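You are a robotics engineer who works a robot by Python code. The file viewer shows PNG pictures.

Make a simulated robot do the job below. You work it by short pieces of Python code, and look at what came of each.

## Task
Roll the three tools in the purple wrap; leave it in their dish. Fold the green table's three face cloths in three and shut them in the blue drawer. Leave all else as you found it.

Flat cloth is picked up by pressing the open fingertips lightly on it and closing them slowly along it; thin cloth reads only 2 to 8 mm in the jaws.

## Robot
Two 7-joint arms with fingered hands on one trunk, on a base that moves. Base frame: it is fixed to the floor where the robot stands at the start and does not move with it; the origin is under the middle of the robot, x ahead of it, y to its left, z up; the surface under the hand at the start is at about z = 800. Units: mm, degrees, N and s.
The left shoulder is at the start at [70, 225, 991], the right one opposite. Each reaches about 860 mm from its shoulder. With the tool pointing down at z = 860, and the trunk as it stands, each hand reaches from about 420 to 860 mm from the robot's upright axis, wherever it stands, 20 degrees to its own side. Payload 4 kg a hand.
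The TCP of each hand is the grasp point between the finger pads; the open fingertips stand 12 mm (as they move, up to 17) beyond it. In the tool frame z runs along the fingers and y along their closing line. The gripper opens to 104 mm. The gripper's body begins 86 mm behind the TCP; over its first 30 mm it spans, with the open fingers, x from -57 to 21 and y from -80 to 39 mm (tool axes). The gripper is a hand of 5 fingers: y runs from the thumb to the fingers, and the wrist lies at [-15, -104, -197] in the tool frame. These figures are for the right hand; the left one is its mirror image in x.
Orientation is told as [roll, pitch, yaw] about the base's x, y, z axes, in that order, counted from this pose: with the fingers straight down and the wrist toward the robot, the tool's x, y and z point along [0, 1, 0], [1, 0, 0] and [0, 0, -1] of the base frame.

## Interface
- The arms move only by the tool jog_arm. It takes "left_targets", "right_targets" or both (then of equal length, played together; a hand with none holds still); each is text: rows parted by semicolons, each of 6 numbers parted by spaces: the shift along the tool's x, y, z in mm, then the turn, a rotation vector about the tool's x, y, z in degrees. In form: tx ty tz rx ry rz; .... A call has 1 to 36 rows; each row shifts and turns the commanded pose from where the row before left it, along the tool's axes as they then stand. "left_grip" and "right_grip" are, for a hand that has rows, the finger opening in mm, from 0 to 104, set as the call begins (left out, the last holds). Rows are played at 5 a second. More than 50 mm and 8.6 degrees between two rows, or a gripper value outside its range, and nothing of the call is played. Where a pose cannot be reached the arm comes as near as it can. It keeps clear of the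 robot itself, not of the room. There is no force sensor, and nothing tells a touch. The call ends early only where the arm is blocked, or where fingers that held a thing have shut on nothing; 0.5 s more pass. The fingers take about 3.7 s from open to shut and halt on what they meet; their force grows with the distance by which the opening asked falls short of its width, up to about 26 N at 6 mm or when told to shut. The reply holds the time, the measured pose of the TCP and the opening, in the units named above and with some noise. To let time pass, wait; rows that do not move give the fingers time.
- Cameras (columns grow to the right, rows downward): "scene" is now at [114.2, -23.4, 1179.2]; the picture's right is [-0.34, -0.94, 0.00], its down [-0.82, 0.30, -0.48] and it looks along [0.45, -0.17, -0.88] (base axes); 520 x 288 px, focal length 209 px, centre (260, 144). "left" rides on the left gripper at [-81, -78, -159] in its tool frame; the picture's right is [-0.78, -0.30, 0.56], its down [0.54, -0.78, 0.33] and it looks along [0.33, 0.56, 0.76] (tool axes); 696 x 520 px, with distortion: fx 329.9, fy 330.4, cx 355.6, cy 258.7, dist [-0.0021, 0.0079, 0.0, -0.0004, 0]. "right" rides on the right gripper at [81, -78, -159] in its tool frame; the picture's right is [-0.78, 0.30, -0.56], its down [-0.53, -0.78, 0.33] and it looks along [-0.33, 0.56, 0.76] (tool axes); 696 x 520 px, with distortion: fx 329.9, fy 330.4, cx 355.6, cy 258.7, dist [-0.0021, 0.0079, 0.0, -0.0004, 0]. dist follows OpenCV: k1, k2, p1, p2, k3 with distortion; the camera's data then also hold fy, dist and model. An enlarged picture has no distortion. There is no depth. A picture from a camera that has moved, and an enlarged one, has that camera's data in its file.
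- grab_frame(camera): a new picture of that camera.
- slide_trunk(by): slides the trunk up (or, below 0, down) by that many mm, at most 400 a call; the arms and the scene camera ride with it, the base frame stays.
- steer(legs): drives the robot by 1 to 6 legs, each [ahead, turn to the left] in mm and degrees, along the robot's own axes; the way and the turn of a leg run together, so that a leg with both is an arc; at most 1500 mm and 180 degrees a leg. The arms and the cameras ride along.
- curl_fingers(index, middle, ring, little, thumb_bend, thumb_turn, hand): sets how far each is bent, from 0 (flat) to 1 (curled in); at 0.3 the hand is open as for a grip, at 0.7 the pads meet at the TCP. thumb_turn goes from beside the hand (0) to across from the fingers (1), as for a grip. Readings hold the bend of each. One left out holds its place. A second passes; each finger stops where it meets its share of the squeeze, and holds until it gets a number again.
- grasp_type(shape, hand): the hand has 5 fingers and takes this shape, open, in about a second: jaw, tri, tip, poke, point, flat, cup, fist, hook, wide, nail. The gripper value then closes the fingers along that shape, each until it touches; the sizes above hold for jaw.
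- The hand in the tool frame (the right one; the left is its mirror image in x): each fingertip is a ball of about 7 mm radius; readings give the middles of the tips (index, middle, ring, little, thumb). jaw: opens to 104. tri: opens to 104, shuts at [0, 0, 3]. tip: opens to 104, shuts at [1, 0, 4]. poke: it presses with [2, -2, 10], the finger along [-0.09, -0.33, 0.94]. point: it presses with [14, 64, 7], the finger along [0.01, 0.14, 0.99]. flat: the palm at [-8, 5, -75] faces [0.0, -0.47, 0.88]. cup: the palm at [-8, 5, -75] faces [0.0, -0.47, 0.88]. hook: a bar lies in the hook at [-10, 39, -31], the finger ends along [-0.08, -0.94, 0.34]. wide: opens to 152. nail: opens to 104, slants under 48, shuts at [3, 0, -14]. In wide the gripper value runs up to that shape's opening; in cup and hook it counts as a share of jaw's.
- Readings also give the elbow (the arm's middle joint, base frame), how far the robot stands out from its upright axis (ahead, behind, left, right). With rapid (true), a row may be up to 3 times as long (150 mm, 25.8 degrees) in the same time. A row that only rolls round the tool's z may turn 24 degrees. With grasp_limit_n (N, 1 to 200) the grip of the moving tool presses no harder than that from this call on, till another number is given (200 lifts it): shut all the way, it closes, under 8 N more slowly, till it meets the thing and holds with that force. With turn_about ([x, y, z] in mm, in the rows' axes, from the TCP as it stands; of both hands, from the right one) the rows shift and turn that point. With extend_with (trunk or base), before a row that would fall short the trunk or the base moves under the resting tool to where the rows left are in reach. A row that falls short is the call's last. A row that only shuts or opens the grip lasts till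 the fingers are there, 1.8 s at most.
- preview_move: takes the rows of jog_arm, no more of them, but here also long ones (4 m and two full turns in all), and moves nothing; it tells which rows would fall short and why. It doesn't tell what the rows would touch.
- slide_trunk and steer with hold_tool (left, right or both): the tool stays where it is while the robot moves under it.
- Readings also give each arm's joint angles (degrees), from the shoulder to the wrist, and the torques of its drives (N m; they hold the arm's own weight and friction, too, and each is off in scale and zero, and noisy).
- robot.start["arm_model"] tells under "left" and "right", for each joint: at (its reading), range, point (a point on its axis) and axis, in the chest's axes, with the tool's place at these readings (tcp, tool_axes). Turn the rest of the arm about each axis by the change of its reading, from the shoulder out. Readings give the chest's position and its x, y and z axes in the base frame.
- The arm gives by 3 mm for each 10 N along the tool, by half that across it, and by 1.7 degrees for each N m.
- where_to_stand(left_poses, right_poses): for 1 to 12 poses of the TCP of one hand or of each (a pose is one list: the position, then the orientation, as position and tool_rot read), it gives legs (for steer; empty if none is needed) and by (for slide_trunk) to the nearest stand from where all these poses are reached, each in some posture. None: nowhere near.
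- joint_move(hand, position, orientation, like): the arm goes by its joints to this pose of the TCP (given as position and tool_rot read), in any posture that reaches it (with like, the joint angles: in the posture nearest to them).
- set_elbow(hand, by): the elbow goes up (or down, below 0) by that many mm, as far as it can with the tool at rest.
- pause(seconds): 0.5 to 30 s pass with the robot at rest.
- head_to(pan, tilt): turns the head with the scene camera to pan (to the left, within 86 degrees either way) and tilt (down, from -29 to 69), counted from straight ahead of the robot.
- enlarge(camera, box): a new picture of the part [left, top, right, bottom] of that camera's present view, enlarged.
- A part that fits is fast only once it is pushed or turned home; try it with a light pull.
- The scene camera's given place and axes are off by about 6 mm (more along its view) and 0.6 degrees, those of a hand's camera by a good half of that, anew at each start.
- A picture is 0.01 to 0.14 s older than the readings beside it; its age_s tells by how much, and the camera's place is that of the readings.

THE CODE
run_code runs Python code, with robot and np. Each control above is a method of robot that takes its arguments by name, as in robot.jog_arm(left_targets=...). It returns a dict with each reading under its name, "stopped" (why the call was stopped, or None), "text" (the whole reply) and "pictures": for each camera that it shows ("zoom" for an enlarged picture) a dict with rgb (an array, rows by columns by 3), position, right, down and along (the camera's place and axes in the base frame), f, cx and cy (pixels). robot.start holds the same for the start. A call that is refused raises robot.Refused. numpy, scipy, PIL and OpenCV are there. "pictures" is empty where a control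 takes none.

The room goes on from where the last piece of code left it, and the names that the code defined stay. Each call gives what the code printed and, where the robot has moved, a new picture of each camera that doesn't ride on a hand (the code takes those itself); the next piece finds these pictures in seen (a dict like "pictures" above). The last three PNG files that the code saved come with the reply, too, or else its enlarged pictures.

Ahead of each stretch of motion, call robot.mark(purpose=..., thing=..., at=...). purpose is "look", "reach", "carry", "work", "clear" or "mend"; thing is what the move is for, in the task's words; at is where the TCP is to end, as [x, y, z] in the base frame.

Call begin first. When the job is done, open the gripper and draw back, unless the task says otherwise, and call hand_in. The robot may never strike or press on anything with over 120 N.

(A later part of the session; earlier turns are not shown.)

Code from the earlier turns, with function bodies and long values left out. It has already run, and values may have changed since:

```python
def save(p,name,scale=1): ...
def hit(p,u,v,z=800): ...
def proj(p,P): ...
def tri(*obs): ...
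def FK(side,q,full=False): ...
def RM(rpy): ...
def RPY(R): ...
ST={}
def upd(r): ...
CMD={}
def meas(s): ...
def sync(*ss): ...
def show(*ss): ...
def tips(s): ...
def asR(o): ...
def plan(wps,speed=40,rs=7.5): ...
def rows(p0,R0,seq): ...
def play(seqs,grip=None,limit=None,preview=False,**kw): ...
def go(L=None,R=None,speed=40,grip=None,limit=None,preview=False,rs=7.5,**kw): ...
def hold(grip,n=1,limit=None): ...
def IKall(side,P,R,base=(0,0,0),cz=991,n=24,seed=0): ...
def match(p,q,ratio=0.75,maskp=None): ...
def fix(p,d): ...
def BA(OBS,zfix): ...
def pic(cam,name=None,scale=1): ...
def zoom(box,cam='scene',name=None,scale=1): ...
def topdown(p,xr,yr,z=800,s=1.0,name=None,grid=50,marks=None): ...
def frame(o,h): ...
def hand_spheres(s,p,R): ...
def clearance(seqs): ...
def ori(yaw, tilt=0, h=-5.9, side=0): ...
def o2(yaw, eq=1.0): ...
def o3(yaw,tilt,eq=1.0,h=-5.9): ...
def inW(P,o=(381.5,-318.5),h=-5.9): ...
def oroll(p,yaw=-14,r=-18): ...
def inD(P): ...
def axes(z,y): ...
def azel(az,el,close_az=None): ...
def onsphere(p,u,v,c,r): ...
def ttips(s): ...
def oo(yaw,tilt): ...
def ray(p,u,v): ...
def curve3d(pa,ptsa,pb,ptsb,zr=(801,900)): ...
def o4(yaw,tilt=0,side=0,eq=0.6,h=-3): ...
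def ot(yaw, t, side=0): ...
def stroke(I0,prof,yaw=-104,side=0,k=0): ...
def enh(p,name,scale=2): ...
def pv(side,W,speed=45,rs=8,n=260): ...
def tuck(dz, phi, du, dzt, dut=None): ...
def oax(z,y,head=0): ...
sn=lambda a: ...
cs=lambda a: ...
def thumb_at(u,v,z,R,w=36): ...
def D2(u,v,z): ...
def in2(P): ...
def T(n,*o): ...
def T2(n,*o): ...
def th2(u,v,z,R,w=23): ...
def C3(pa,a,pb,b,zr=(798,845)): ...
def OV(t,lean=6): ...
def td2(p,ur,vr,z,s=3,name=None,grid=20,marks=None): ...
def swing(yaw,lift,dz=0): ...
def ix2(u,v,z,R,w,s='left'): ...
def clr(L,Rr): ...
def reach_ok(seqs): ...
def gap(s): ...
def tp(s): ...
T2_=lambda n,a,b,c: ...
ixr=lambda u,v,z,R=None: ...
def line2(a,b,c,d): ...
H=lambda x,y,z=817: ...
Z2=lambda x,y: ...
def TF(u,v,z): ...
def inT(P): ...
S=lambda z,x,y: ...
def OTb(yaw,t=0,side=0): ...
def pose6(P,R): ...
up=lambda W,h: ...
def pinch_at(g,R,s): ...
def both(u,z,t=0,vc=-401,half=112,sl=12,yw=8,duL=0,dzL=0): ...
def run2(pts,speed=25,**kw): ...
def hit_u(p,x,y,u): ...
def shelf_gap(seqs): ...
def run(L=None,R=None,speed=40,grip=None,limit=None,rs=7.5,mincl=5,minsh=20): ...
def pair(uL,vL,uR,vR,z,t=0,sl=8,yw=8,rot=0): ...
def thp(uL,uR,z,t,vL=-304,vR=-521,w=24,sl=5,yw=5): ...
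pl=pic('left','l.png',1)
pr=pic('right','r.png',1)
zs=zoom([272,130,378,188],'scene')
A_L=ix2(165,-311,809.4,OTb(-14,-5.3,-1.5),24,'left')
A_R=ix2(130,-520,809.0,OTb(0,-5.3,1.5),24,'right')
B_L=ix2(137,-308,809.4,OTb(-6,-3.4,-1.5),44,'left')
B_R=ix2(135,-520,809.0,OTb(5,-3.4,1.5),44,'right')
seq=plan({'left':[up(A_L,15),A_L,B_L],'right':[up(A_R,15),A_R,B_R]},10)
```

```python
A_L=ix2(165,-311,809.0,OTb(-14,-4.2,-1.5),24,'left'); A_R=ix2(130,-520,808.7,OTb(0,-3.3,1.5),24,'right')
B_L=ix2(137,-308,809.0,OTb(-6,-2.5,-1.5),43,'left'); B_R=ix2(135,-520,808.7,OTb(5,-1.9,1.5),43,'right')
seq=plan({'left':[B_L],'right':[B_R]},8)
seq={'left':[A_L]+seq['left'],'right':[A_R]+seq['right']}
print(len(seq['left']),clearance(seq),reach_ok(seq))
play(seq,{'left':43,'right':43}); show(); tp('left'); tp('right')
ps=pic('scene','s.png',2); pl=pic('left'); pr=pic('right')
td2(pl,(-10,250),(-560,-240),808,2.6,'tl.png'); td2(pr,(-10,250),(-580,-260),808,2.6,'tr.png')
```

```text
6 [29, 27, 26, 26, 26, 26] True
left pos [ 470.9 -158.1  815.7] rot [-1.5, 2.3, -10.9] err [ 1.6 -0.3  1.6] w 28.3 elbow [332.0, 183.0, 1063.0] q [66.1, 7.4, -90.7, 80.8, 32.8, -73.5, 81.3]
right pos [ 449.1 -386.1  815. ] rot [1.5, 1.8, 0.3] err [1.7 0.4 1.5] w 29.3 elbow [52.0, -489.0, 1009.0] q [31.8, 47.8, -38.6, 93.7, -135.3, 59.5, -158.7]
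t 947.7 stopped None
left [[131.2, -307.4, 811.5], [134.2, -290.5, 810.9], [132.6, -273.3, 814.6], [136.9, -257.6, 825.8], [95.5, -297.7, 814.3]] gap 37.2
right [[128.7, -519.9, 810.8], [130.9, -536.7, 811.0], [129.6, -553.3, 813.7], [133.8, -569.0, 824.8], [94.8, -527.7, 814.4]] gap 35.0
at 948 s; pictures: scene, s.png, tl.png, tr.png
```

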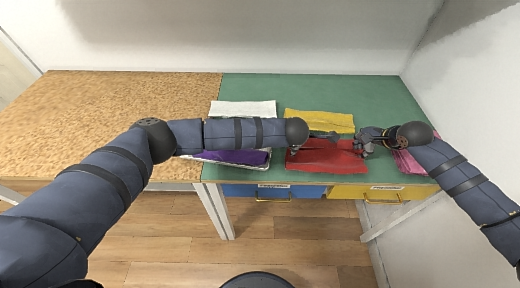

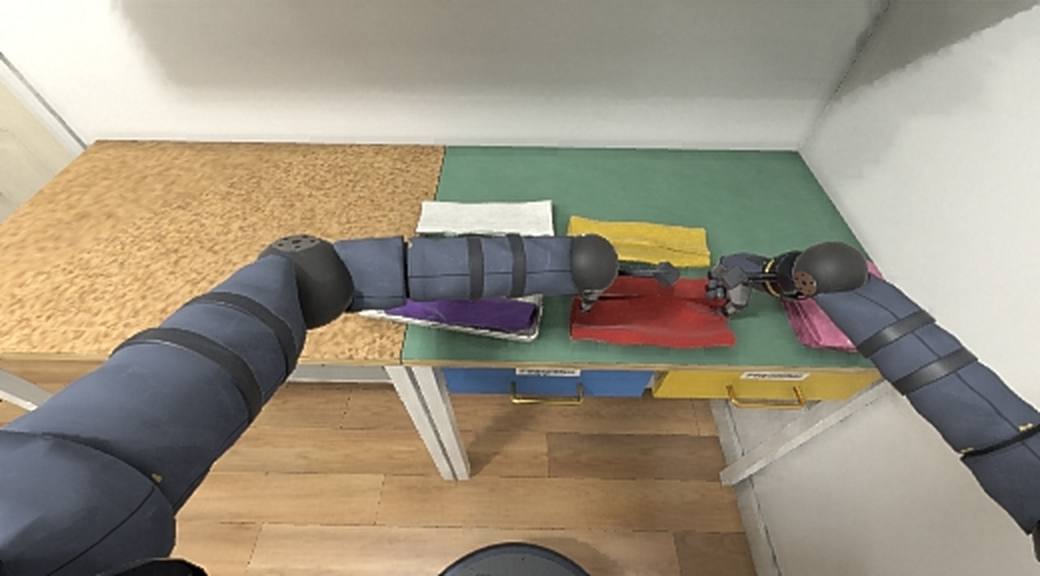

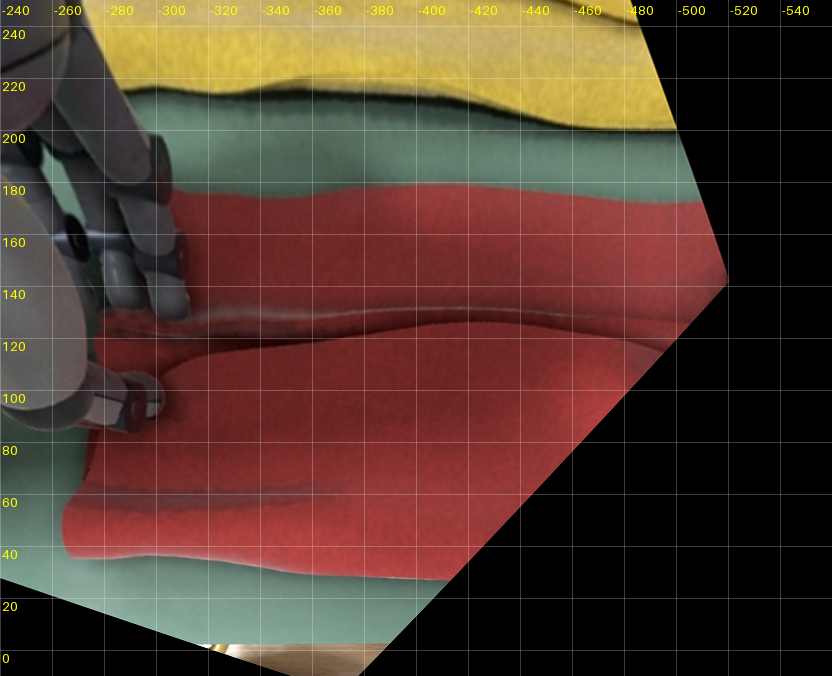

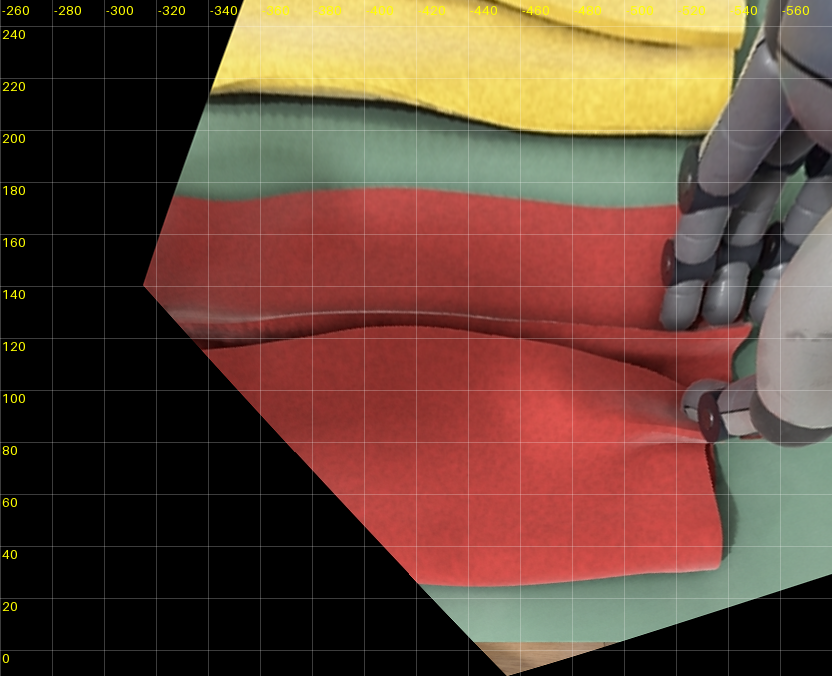

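```python
r=robot.grab_frame(camera='left'); print({k:v for k,v in r.items() if k not in('pictures','text') and ('bend' in k or 'width' in k or 'tips' in k or 'time' in k)})
print({k:v for k,v in ST.items() if ('bend' in k or 'width' in k or 'tips' in k or 'time' in k)})
zl=zoom([290,230,520,400],'left','zl.png'); zr=zoom([190,230,420,400],'right','zr.png'); zs=zoom([272,130,378,188],'scene','zs.png',2)
```

```text
{}
{'time_s': 947.7, 'left_gripper_width': 28.3, 'left_bend': [0.59, 0.58, 0.62, 0.61, 0.61, 1.0], 'left_fingertips': [[-6.1, 21.5, 3.5], [11.1, 22.7, 3.6], [27.9, 19.2, -0.4], [43.7, 21.3, -12.1], [-0.1, -15.2, 2.0]], 'right_gripper_width': 29.3, 'right_bend': [0.6, 0.59, 0.61, 0.61, 0.61, 1.0], 'right_fingertips': [[6.2, 21.1, 3.7], [-10.7, 21.7, 3.0], [-27.0, 18.8, 0.0], [-42.7, 21.2, -11.6], [1.6, -13.6, 1.1]]}
at 948 s; pictures: zl.png, zr.png, zs.png
```

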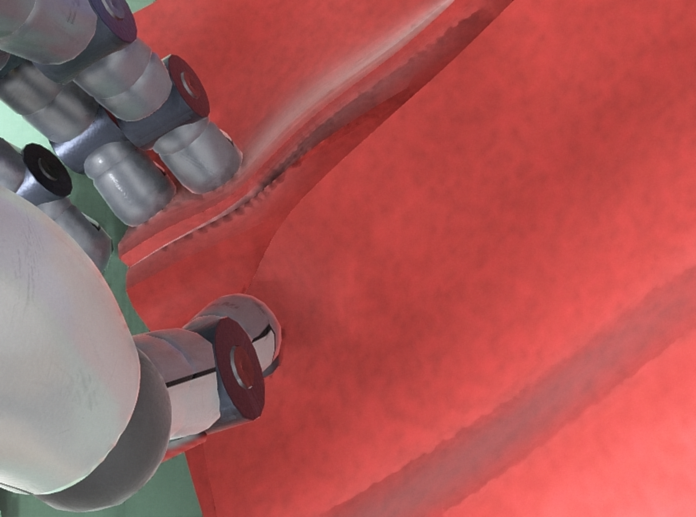

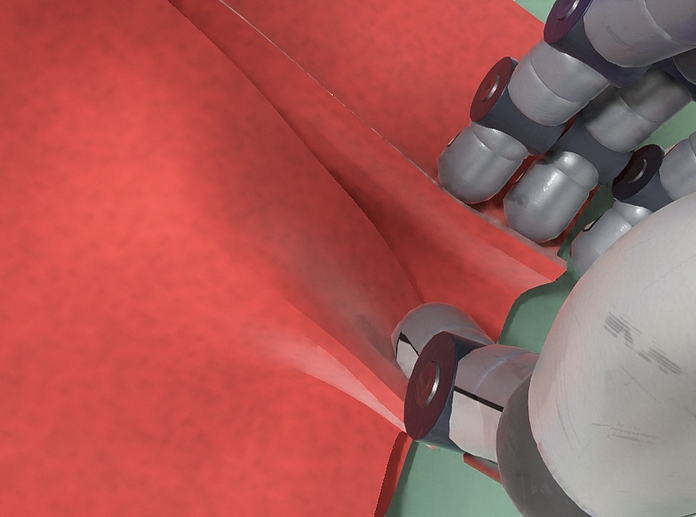

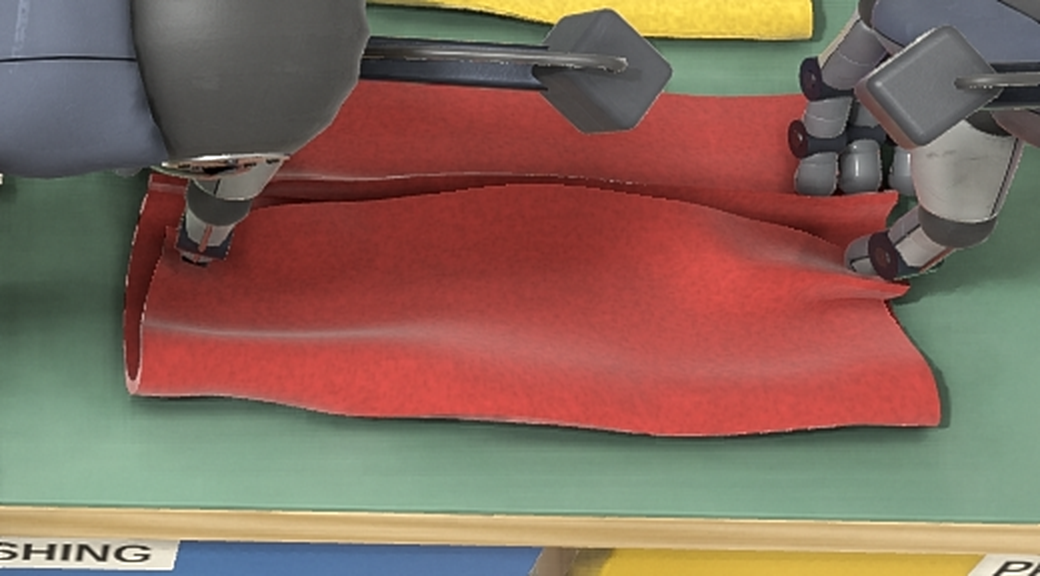

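```python
def thq(u,v,z,R,y): return (D2(u,v,z)-R@np.array([0,y,2.5]),R)
RL_=OTb(-6,6,-1.5); RR_=OTb(5,6,1.5)
Lw=[thq(93,-298,813.4,RL_,-17),thq(84,-298,813.4,RL_,-17)]; Rw=[thq(92,-527,813.2,RR_,-16),thq(84,-527,813.2,RR_,-16)]
print(run(Lw,Rw,4,rs=4)); show(); tp('left'); tp('right'); print(ST['left_fingertips'],ST['right_fingertips'])
ps=pic('scene'); pl=pic('left'); pr=pic('right')
zs=zoom([272,130,378,188],'scene','zs.png',2)
td2(pl,(-10,250),(-560,-240),808,2.6,'tl.png'); td2(pr,(-10,250),(-580,-260),808,2.6,'tr.png')
```

```text
True
left pos [ 461.9 -158.2  818.2] rot [-1.5, -6.1, -10.9] err [ 1.1 -0.4  0.5] w 26.1 elbow [328.0, 191.0, 1054.0] q [64.5, 8.7, -93.4, 87.3, 21.4, -75.9, 88.8]
right pos [ 442.3 -382.4  818.3] rot [1.5, -5.8, 0.2] err [1.8 0.6 0.9] w 27.7 elbow [22.0, -494.0, 1004.0] q [24.5, 50.2, -35.1, 99.7, -141.4, 51.8, -154.4]
t 949.3 stopped None
left [[122.7, -308.4, 817.2], [124.7, -291.5, 816.0], [121.2, -274.7, 818.8], [123.2, -258.5, 831.0], [85.8, -298.9, 815.1]] gap 38.1
right [[122.8, -517.3, 816.1], [124.2, -533.8, 817.2], [120.7, -550.3, 819.8], [123.2, -567.7, 831.2], [84.1, -526.6, 814.9]] gap 39.8
[[-6.1, 21.5, 3.5], [10.9, 21.6, 4.2], [27.2, 16.7, 0.5], [43.1, 18.4, -12.0], [-0.6, -16.1, 1.4]] [[5.6, 21.7, 4.6], [-10.9, 21.7, 3.0], [-27.0, 17.1, -0.5], [-44.2, 19.2, -12.2], [-0.1, -17.6, 1.6]]
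at 949 s; pictures: scene, zs.png, tl.png, tr.png
```

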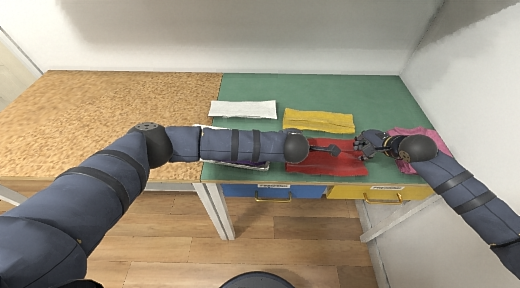

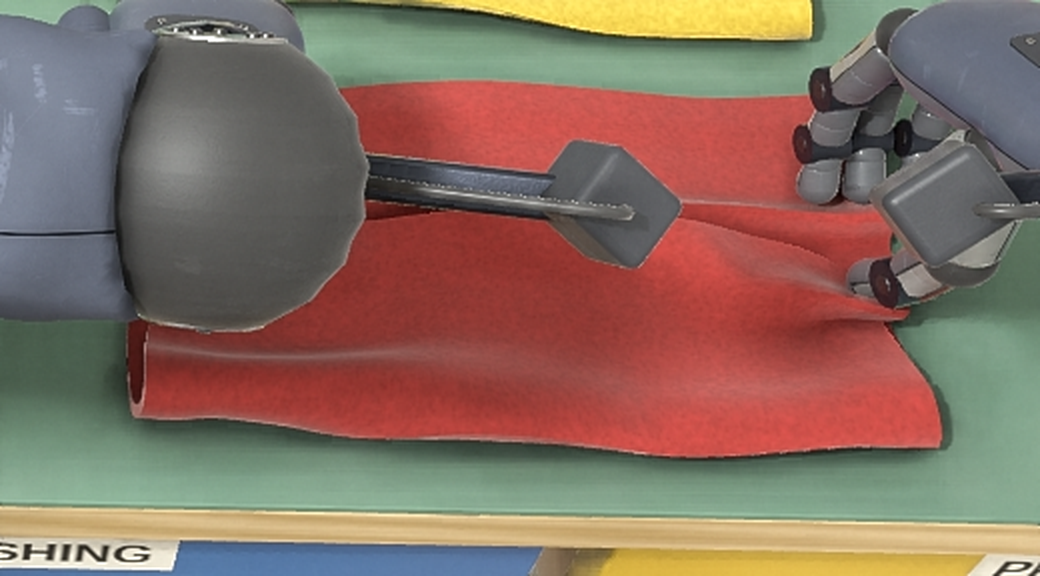

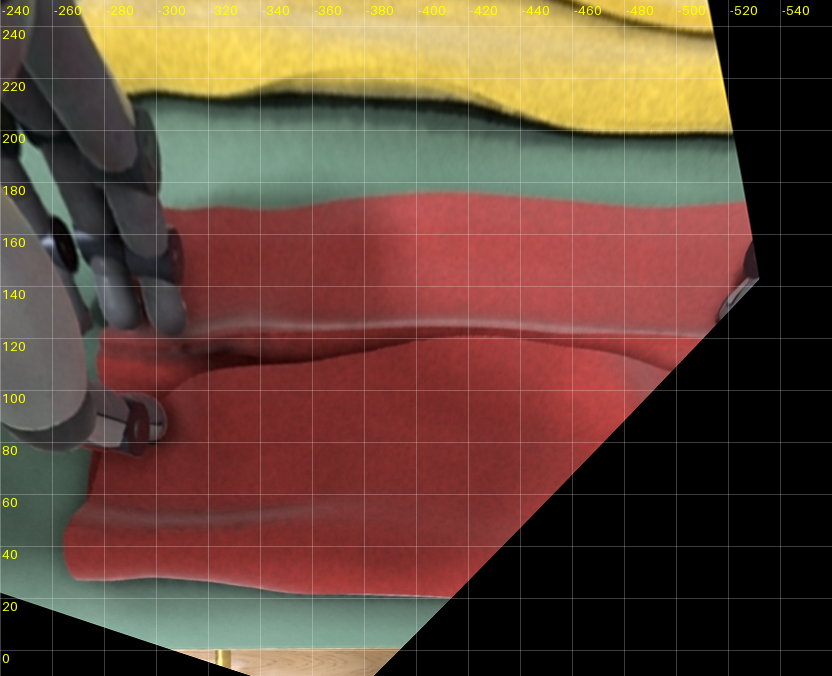

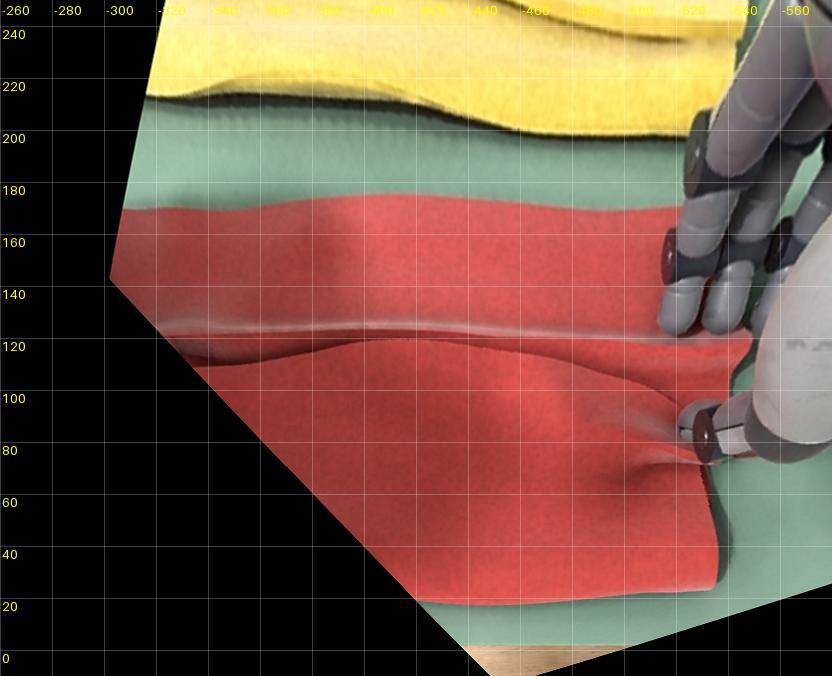

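```python
Lw=[up(CMD['left'],18),(D2(125,-303,850),OTb(-6,4,-1.5))]; Rw=[up(CMD['right'],18),(D2(125,-524,850),OTb(5,4,1.5))]
print(run(Lw,Rw,10)); show(); tp('left'); tp('right'); print(ST['left_fingertips'],ST['right_fingertips'])
ps=pic('scene'); pl=pic('left'); pr=pic('right')
zs=zoom([272,130,378,188],'scene','zs.png',2)
td2(pl,(-10,250),(-560,-240),808,2.6,'tl.png'); td2(pr,(-10,250),(-580,-260),808,2.6,'tr.png')
```

```text
True
left pos [ 486.4 -163.8  849.5] rot [-1.6, -3.7, -10.9] err [ 1.5 -0.6 -0.5] w 43.2 elbow [337.0, 185.0, 1076.0] q [68.3, 7.9, -90.3, 84.0, 28.5, -75.2, 83.5]
right pos [ 467.7 -383.9  848.6] rot [1.6, -3.8, 0.2] err [ 1.8 -0.5 -1.4] w 43.0 elbow [53.0, -491.0, 1012.0] q [32.2, 48.1, -36.3, 96.5, -137.1, 58.0, -157.4]
t 950.7 stopped None
left [[153.8, -312.8, 848.2], [155.6, -295.3, 846.3], [158.0, -279.3, 851.2], [161.3, -264.8, 861.4], [97.0, -300.6, 844.9]] gap 58.1
right [[154.3, -515.7, 846.6], [156.6, -532.3, 847.9], [158.5, -548.6, 849.2], [161.2, -563.7, 861.9], [97.4, -527.4, 844.1]] gap 58.2
[[-6.4, 27.9, 3.3], [11.2, 27.7, 4.7], [27.2, 28.8, -0.6], [41.7, 31.2, -11.1], [-0.2, -29.9, 2.7]] [[6.0, 27.9, 4.0], [-10.7, 28.9, 2.3], [-27.0, 29.4, 0.6], [-42.0, 31.6, -12.4], [-0.6, -29.8, 2.5]]
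at 951 s; pictures: scene, zs.png, tl.png, tr.png
```

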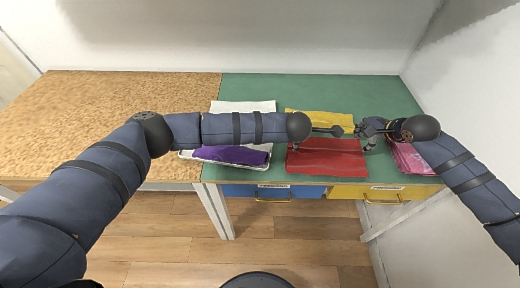

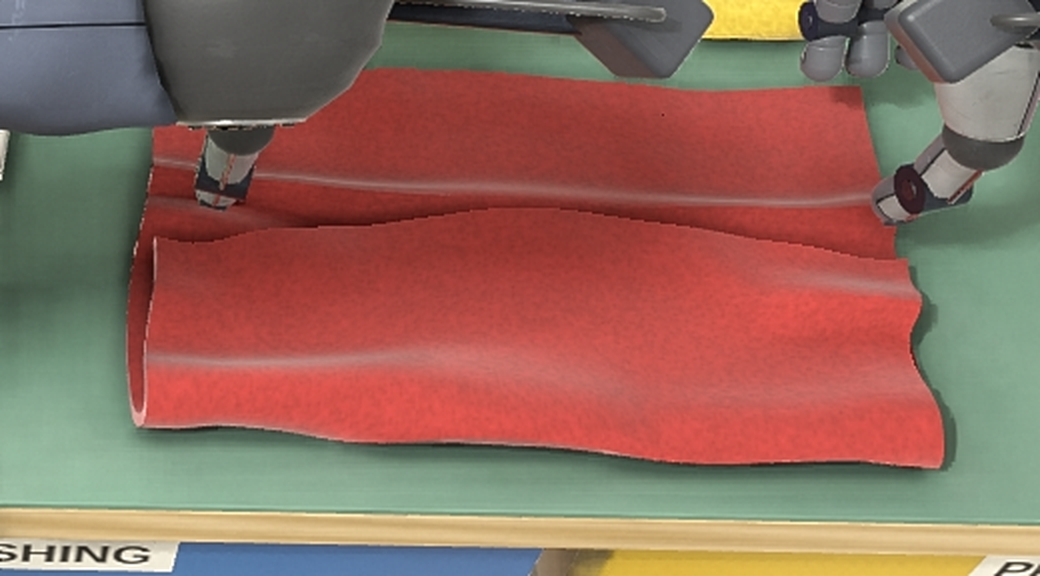

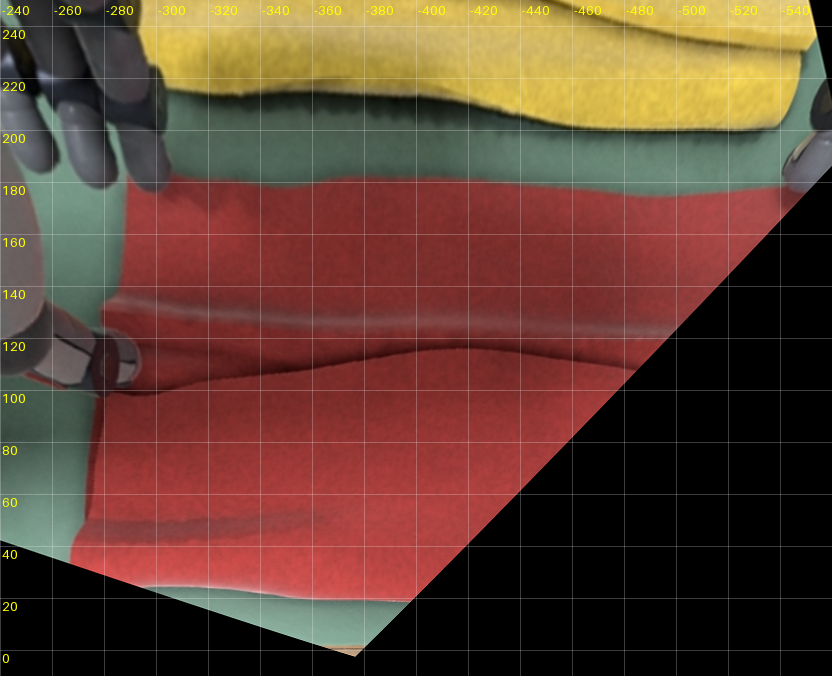

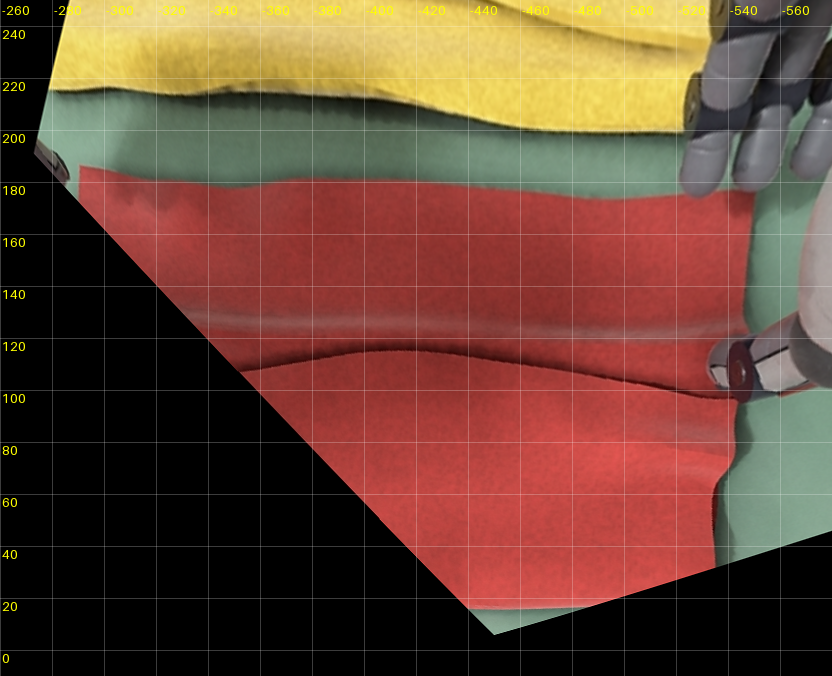

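```python
RL_=OTb(-7,0.5,-0.7); RR_=OTb(5,0.5,0.7)
GL=ix2(178,-316,808.4,RL_,27,'left'); GR=ix2(172.3,-522,808.4,RR_,27,'right')
robot.mark(purpose='reach',thing='red face cloth',at=[float(x) for x in GR[0]])
print(run([up(GL,18),GL],[up(GR,18),GR],[9,7],grip={'left':27,'right':27})); show(); tp('left'); tp('right')
zl=zoom([290,250,490,400],'left','zl.png'); zr=zoom([220,250,420,400],'right','zr.png')
```

```text
True
left pos [ 518.2 -170.9  813.8] rot [-0.6, -0.5, -12.0] err [ 1.  -0.4  1.7] w 29.5 elbow [332.0, 160.0, 1070.0] q [67.4, 3.4, -90.9, 69.0, 32.9, -66.5, 76.1]
right pos [ 493.5 -391.5  814.3] rot [0.5, -0.6, 0.3] err [1.3 0.1 2.2] w 28.4 elbow [85.0, -479.0, 1016.0] q [39.3, 44.5, -44.7, 84.4, -135.1, 54.8, -160.4]
t 952.6 stopped None
left [[179.2, -316.7, 809.4], [182.2, -298.6, 810.5], [181.2, -282.8, 813.6], [185.3, -267.7, 825.8], [139.4, -304.8, 811.4]] gap 41.6
right [[173.0, -522.2, 811.7], [175.5, -538.0, 810.8], [176.3, -554.9, 814.0], [180.3, -569.5, 826.1], [131.5, -530.9, 810.8]] gap 42.4
at 953 s; pictures: scene, zl.png, zr.png
```

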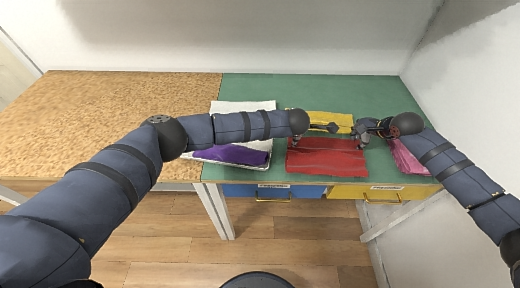

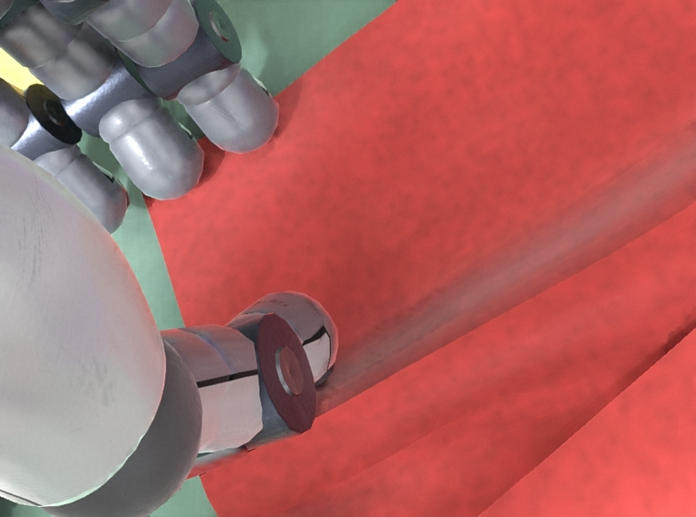

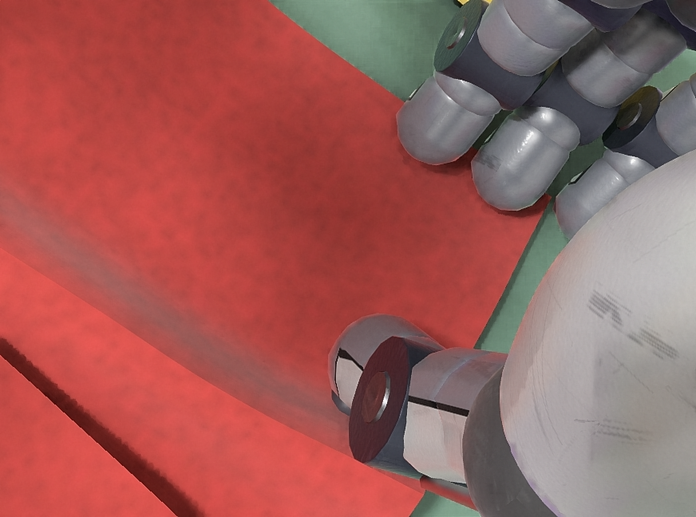

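```python
r=play({'left':[up(CMD['left'],-0.9)]*11,'right':[up(CMD['right'],-0.6)]*11},{'left':0,'right':0},14)
show(); tp('left'); tp('right')
zl=zoom([290,230,520,400],'left','zl.png'); zr=zoom([190,230,420,400],'right','zr.png'); zs=zoom([272,130,378,188],'scene','zs.png',2)
```

```text
left pos [ 518.5 -170.7  813.6] rot [-0.5, -0.6, -12.0] err [ 1.3 -0.2  2.4] w 8.3 elbow [332.0, 159.0, 1070.0] q [67.4, 3.3, -91.0, 68.8, 32.8, -66.5, 76.1]
right pos [ 493.6 -392.   815.4] rot [0.5, -0.7, 0.2] err [ 1.4 -0.4  3.9] w 0.0 elbow [85.0, -480.0, 1017.0] q [39.3, 44.5, -44.6, 84.4, -135.0, 54.8, -160.5]
t 956.5 stopped None
left [[170.8, -314.5, 809.9], [171.6, -297.5, 810.0], [169.9, -281.6, 813.6], [172.0, -265.7, 825.6], [154.6, -308.7, 812.5]] gap 17.3
right [[156.7, -522.3, 810.6], [158.5, -542.5, 810.3], [155.8, -556.9, 816.4], [158.2, -573.1, 826.8], [143.5, -530.2, 811.2]] gap 15.4
at 957 s; pictures: scene, zl.png, zr.png, zs.png
```

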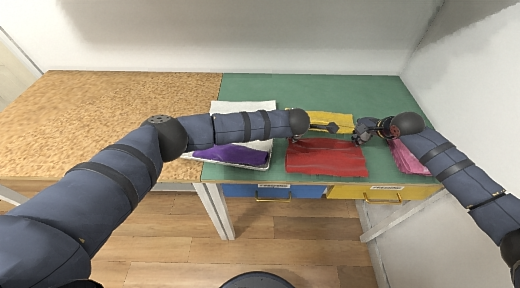

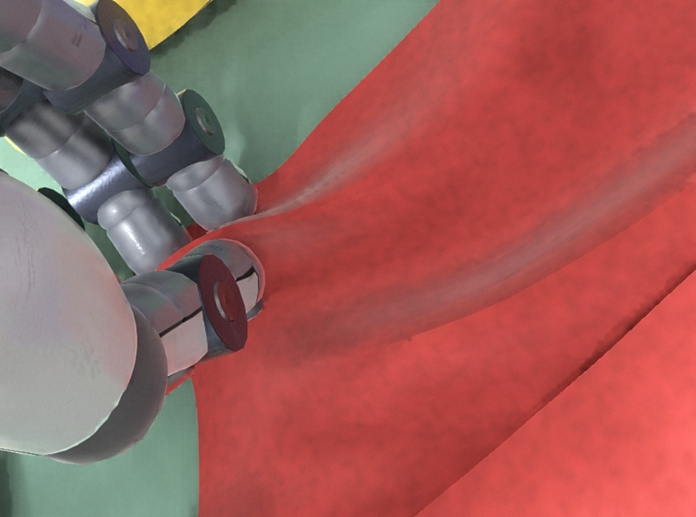

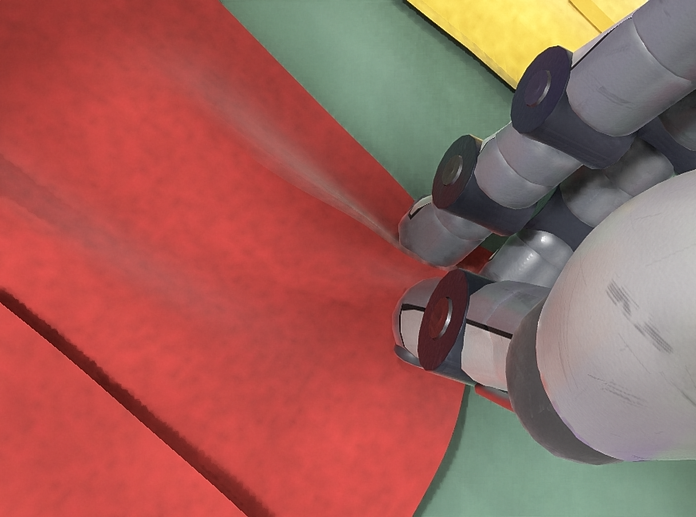

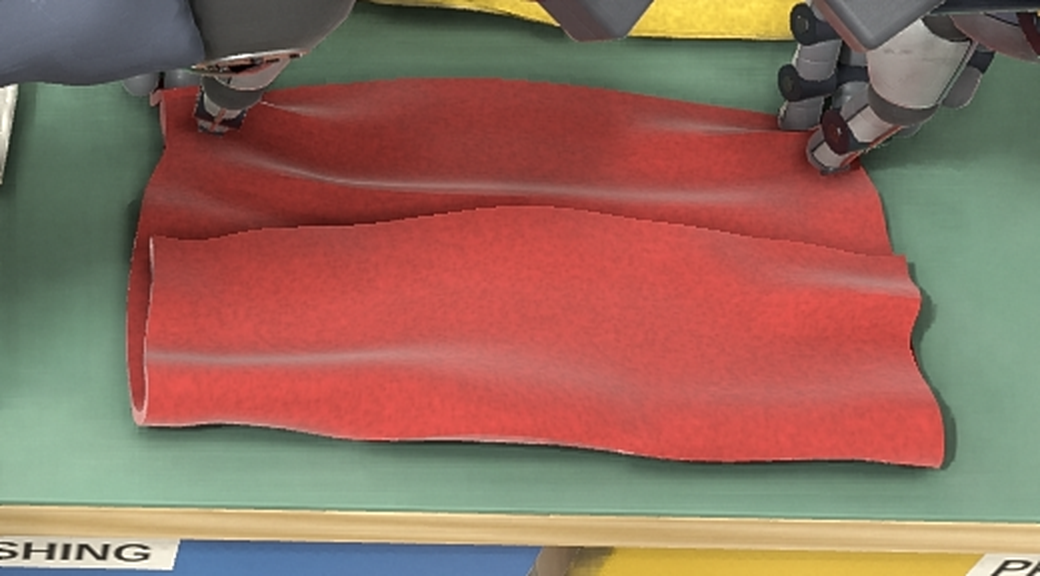

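```python
pts=[pair(155,-306,145,-530,834,2,2,6),pair(136,-304,126,-529,853,4,3,6),pair(108,-302,100,-527,860,7,4,6),pair(81,-300,74,-525,851,10,5,6),pair(63,-299,56,-524,834,13,5,6)]
robot.mark(purpose='work',thing='red face cloth',at=[float(x) for x in pts[-1][1][0]])
print(run2(pts,[9,13,13,13,13])); show(); tp('left'); tp('right')
ps=pic('scene','s.png',2); pl=pic('left','l.png',1); pr=pic('right','r.png',1)
```

```text
True
left pos [ 424.  -154.   832.9] rot [-4.8, -12.7, -11.0] err [ 0.6 -0.  -1.1] w 7.9 elbow [325.0, 210.0, 1046.0] q [62.9, 11.8, -96.4, 99.5, 11.3, -81.3, 97.6]
right pos [ 398.4 -377.8  834.1] rot [5.1, -12.8, 1.0] err [ 1.2 -0.3  0.1] w 0.0 elbow [-31.0, -528.0, 1045.0] q [15.5, 62.7, -35.7, 110.7, -145.0, 37.8, -141.8]
t 959.5 stopped None
left [[75.7, -306.1, 832.3], [76.5, -289.2, 830.9], [72.3, -273.3, 831.6], [73.8, -256.0, 843.0], [59.4, -299.5, 831.4]] gap 17.6
right [[63.6, -514.8, 830.9], [61.7, -535.6, 829.1], [60.3, -550.9, 833.0], [61.2, -568.0, 842.1], [51.5, -523.8, 828.4]] gap 15.2
at 960 s; pictures: scene, s.png, l.png, r.png
```

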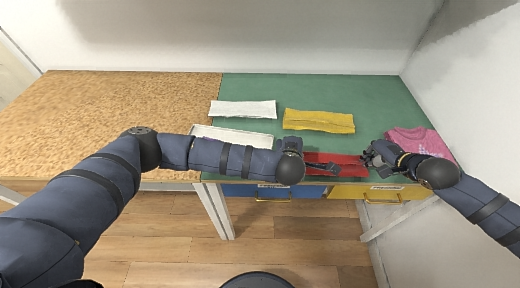

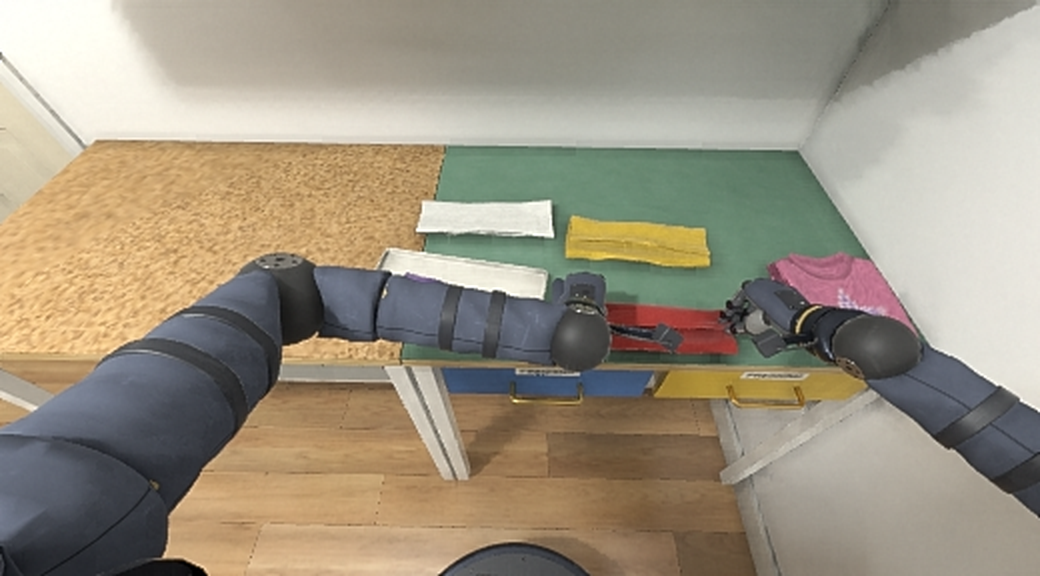

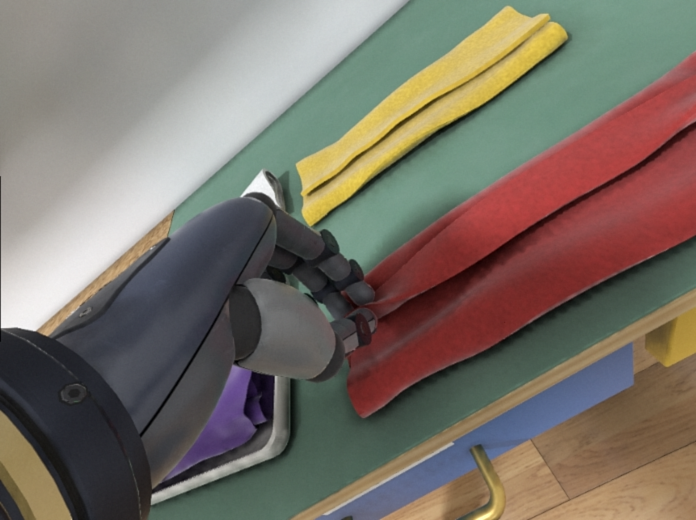

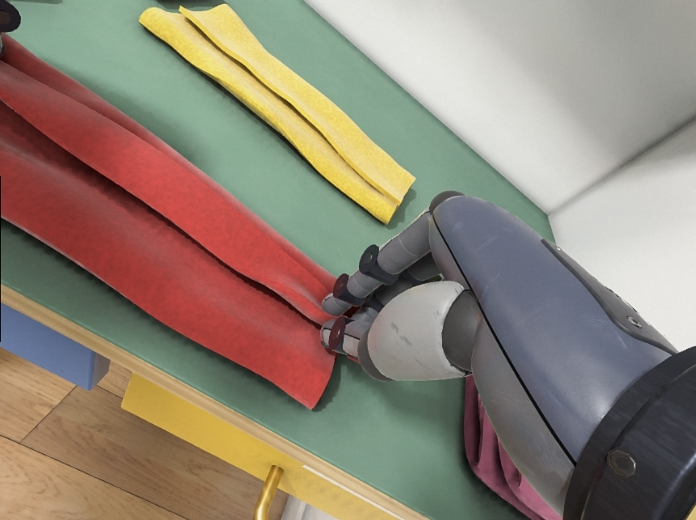

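```python
td2(pl,(-10,140),(-560,-250),818,2.8,'tl.png'); td2(pr,(-10,140),(-570,-260),818,2.8,'tr.png')
zr=zoom([120,160,400,400],'right','zr.png')
```

```text
at 960 s; pictures: tl.png, tr.png, zr.png
```

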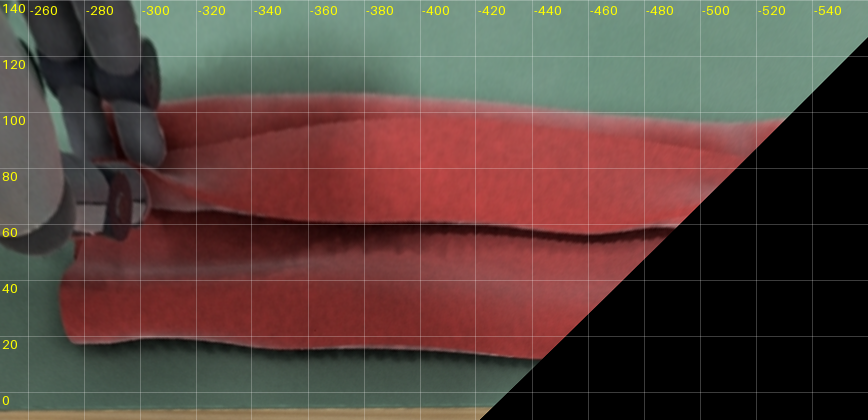

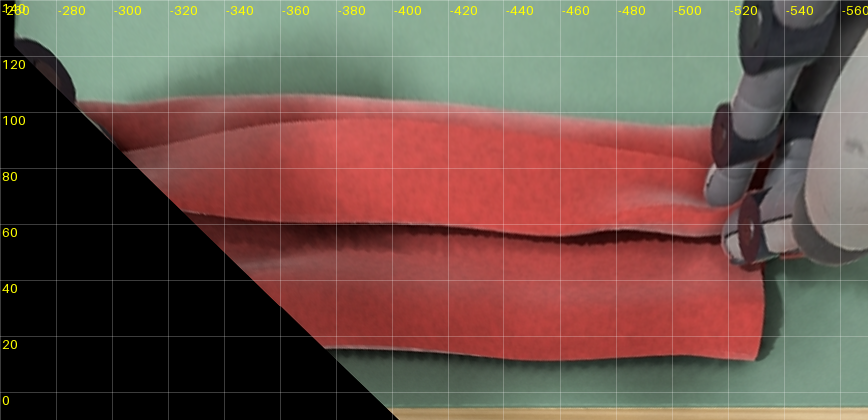

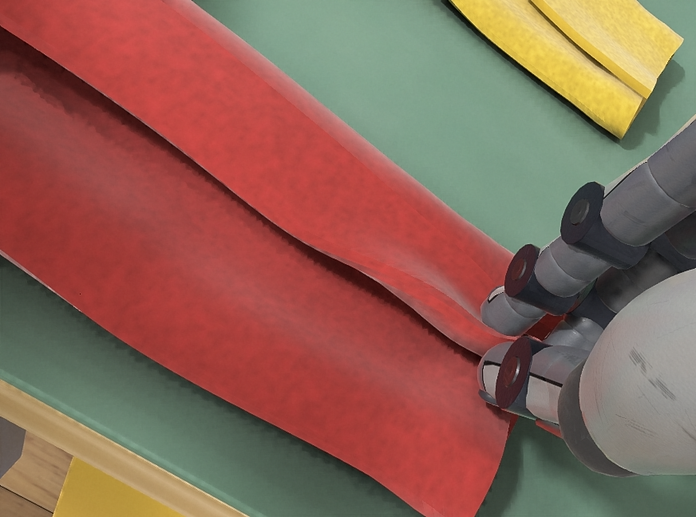

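```python
def ixp(uL,uR,z,t,vL=-312,vR=-514,w=30,sl=6,yw=7):
    return ix2(uL,vL,z,OTb(-yw,t,-sl),w,'left'),ix2(uR,vR,z,OTb(yw,t,sl),w,'right')
robot.mark(purpose='work',thing='red face cloth',at=[float(x) for x in D2(30,-520,845)])
hold({'left':30,'right':30},5)
pts=[ixp(96,90,838,4,-311,-514),ixp(97,91,832,-3,-314,-512)]
seq=plan({'left':[p[0] for p in pts],'right':[p[1] for p in pts]},8); print(clearance(seq))
print(run2(pts,8)); show(); tp('left'); tp('right')
pl=pic('left','l.png',1); pr=pic('right','r.png',1); zs=zoom([272,130,378,188],'scene','zs.png',2)
```

```text
[52, 51, 42]
True
left pos [ 436.6 -161.3  835.4] rot [-5.9, 3.3, -11.9] err [ 1.1 -0.3 -1.1] w 30.1 elbow [334.0, 201.0, 1065.0] q [66.2, 10.6, -89.8, 90.5, 33.6, -75.5, 85.6]
right pos [ 413.2 -375.8  836.4] rot [5.9, 3.2, 2.2] err [ 2.2 -0.  -0.1] w 30.8 elbow [28.0, -519.0, 1044.0] q [32.9, 57.0, -43.2, 101.6, -126.0, 57.0, -154.8]
t 963.3 stopped None
left [[97.1, -313.9, 830.7], [99.7, -297.2, 829.6], [102.4, -280.9, 831.2], [106.8, -264.2, 842.5], [53.7, -303.0, 833.6]] gap 44.8
right [[92.7, -512.1, 831.6], [93.8, -529.4, 831.1], [97.4, -545.4, 832.0], [100.8, -561.0, 842.3], [48.7, -523.3, 834.7]] gap 45.5
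at 963 s; pictures: scene, l.png, r.png, zs.png
```

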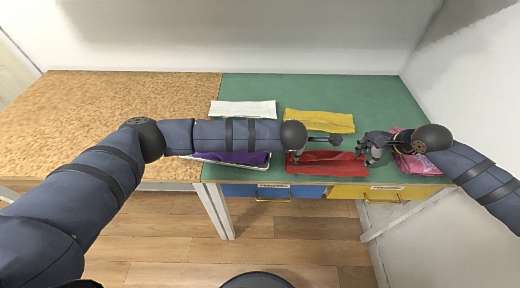

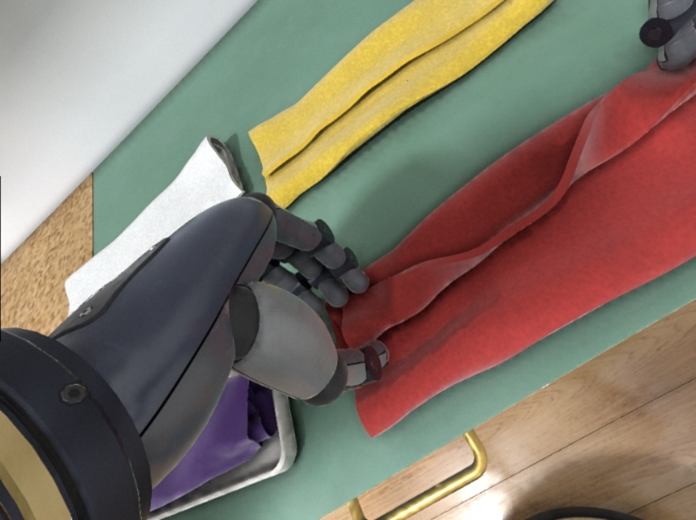

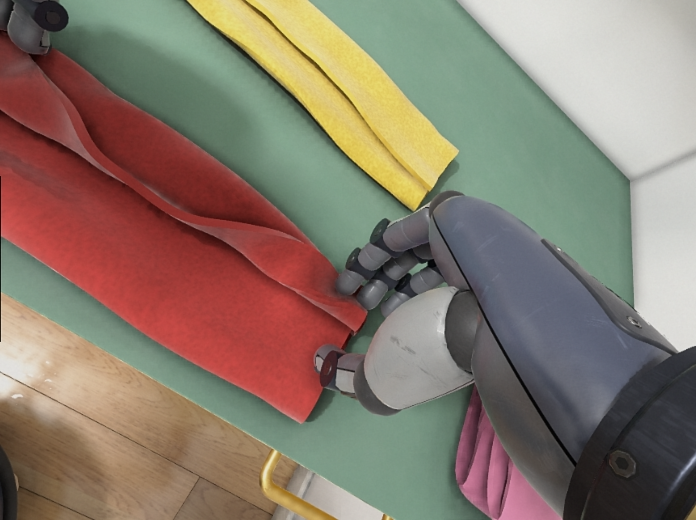

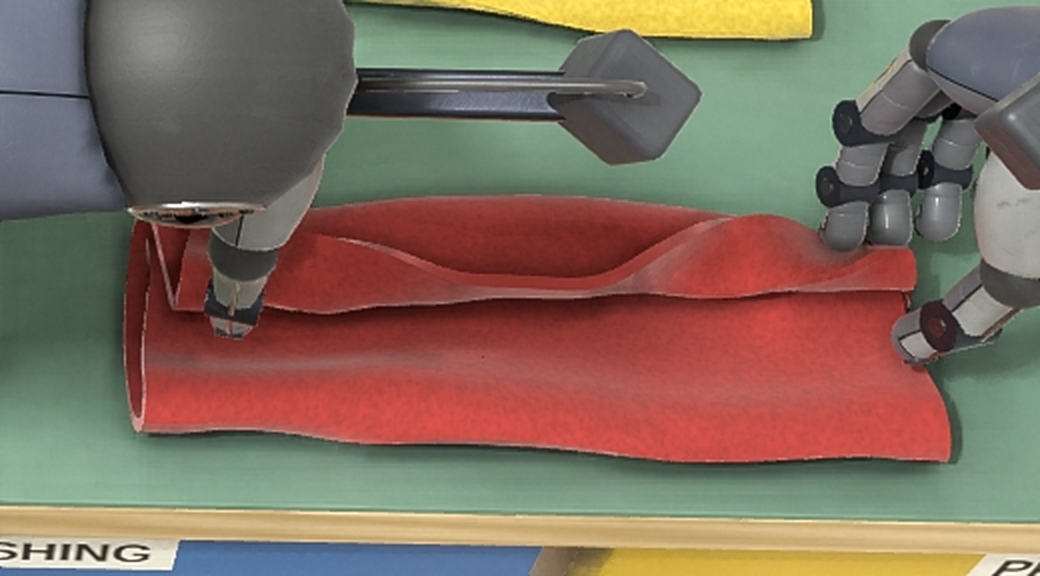

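```python
pts=[ixp(99,93,846,-3,-314,-512),ixp(75,70,845,-3,-314,-512),ixp(45,40,850,0,-312,-514),ixp(30,25,880,4,-308,-518)]
print(run2(pts,[7,9,12,15])); show()
pl=pic('left','l.png',1); pr=pic('right','r.png',1); zs=zoom([272,130,378,188],'scene','zs.png',2)
```

```text
True
left pos [ 370.2 -149.2  881. ] rot [-6.1, -3.9, -11.8] err [ 1.3 -0.  -0.8] w 30.1 elbow [335.0, 212.0, 1066.0] q [66.6, 12.5, -91.4, 110.2, 25.1, -89.9, 96.3]
right pos [ 345.9 -376.3  881.2] rot [6.2, -3.8, 2.1] err [ 1.5 -0.2 -0.6] w 30.8 elbow [-47.0, -553.0, 1108.0] q [19.3, 74.6, -36.2, 120.8, -129.3, 46.0, -142.1]
t 966.0 stopped None
at 966 s; pictures: scene, l.png, r.png, zs.png
```

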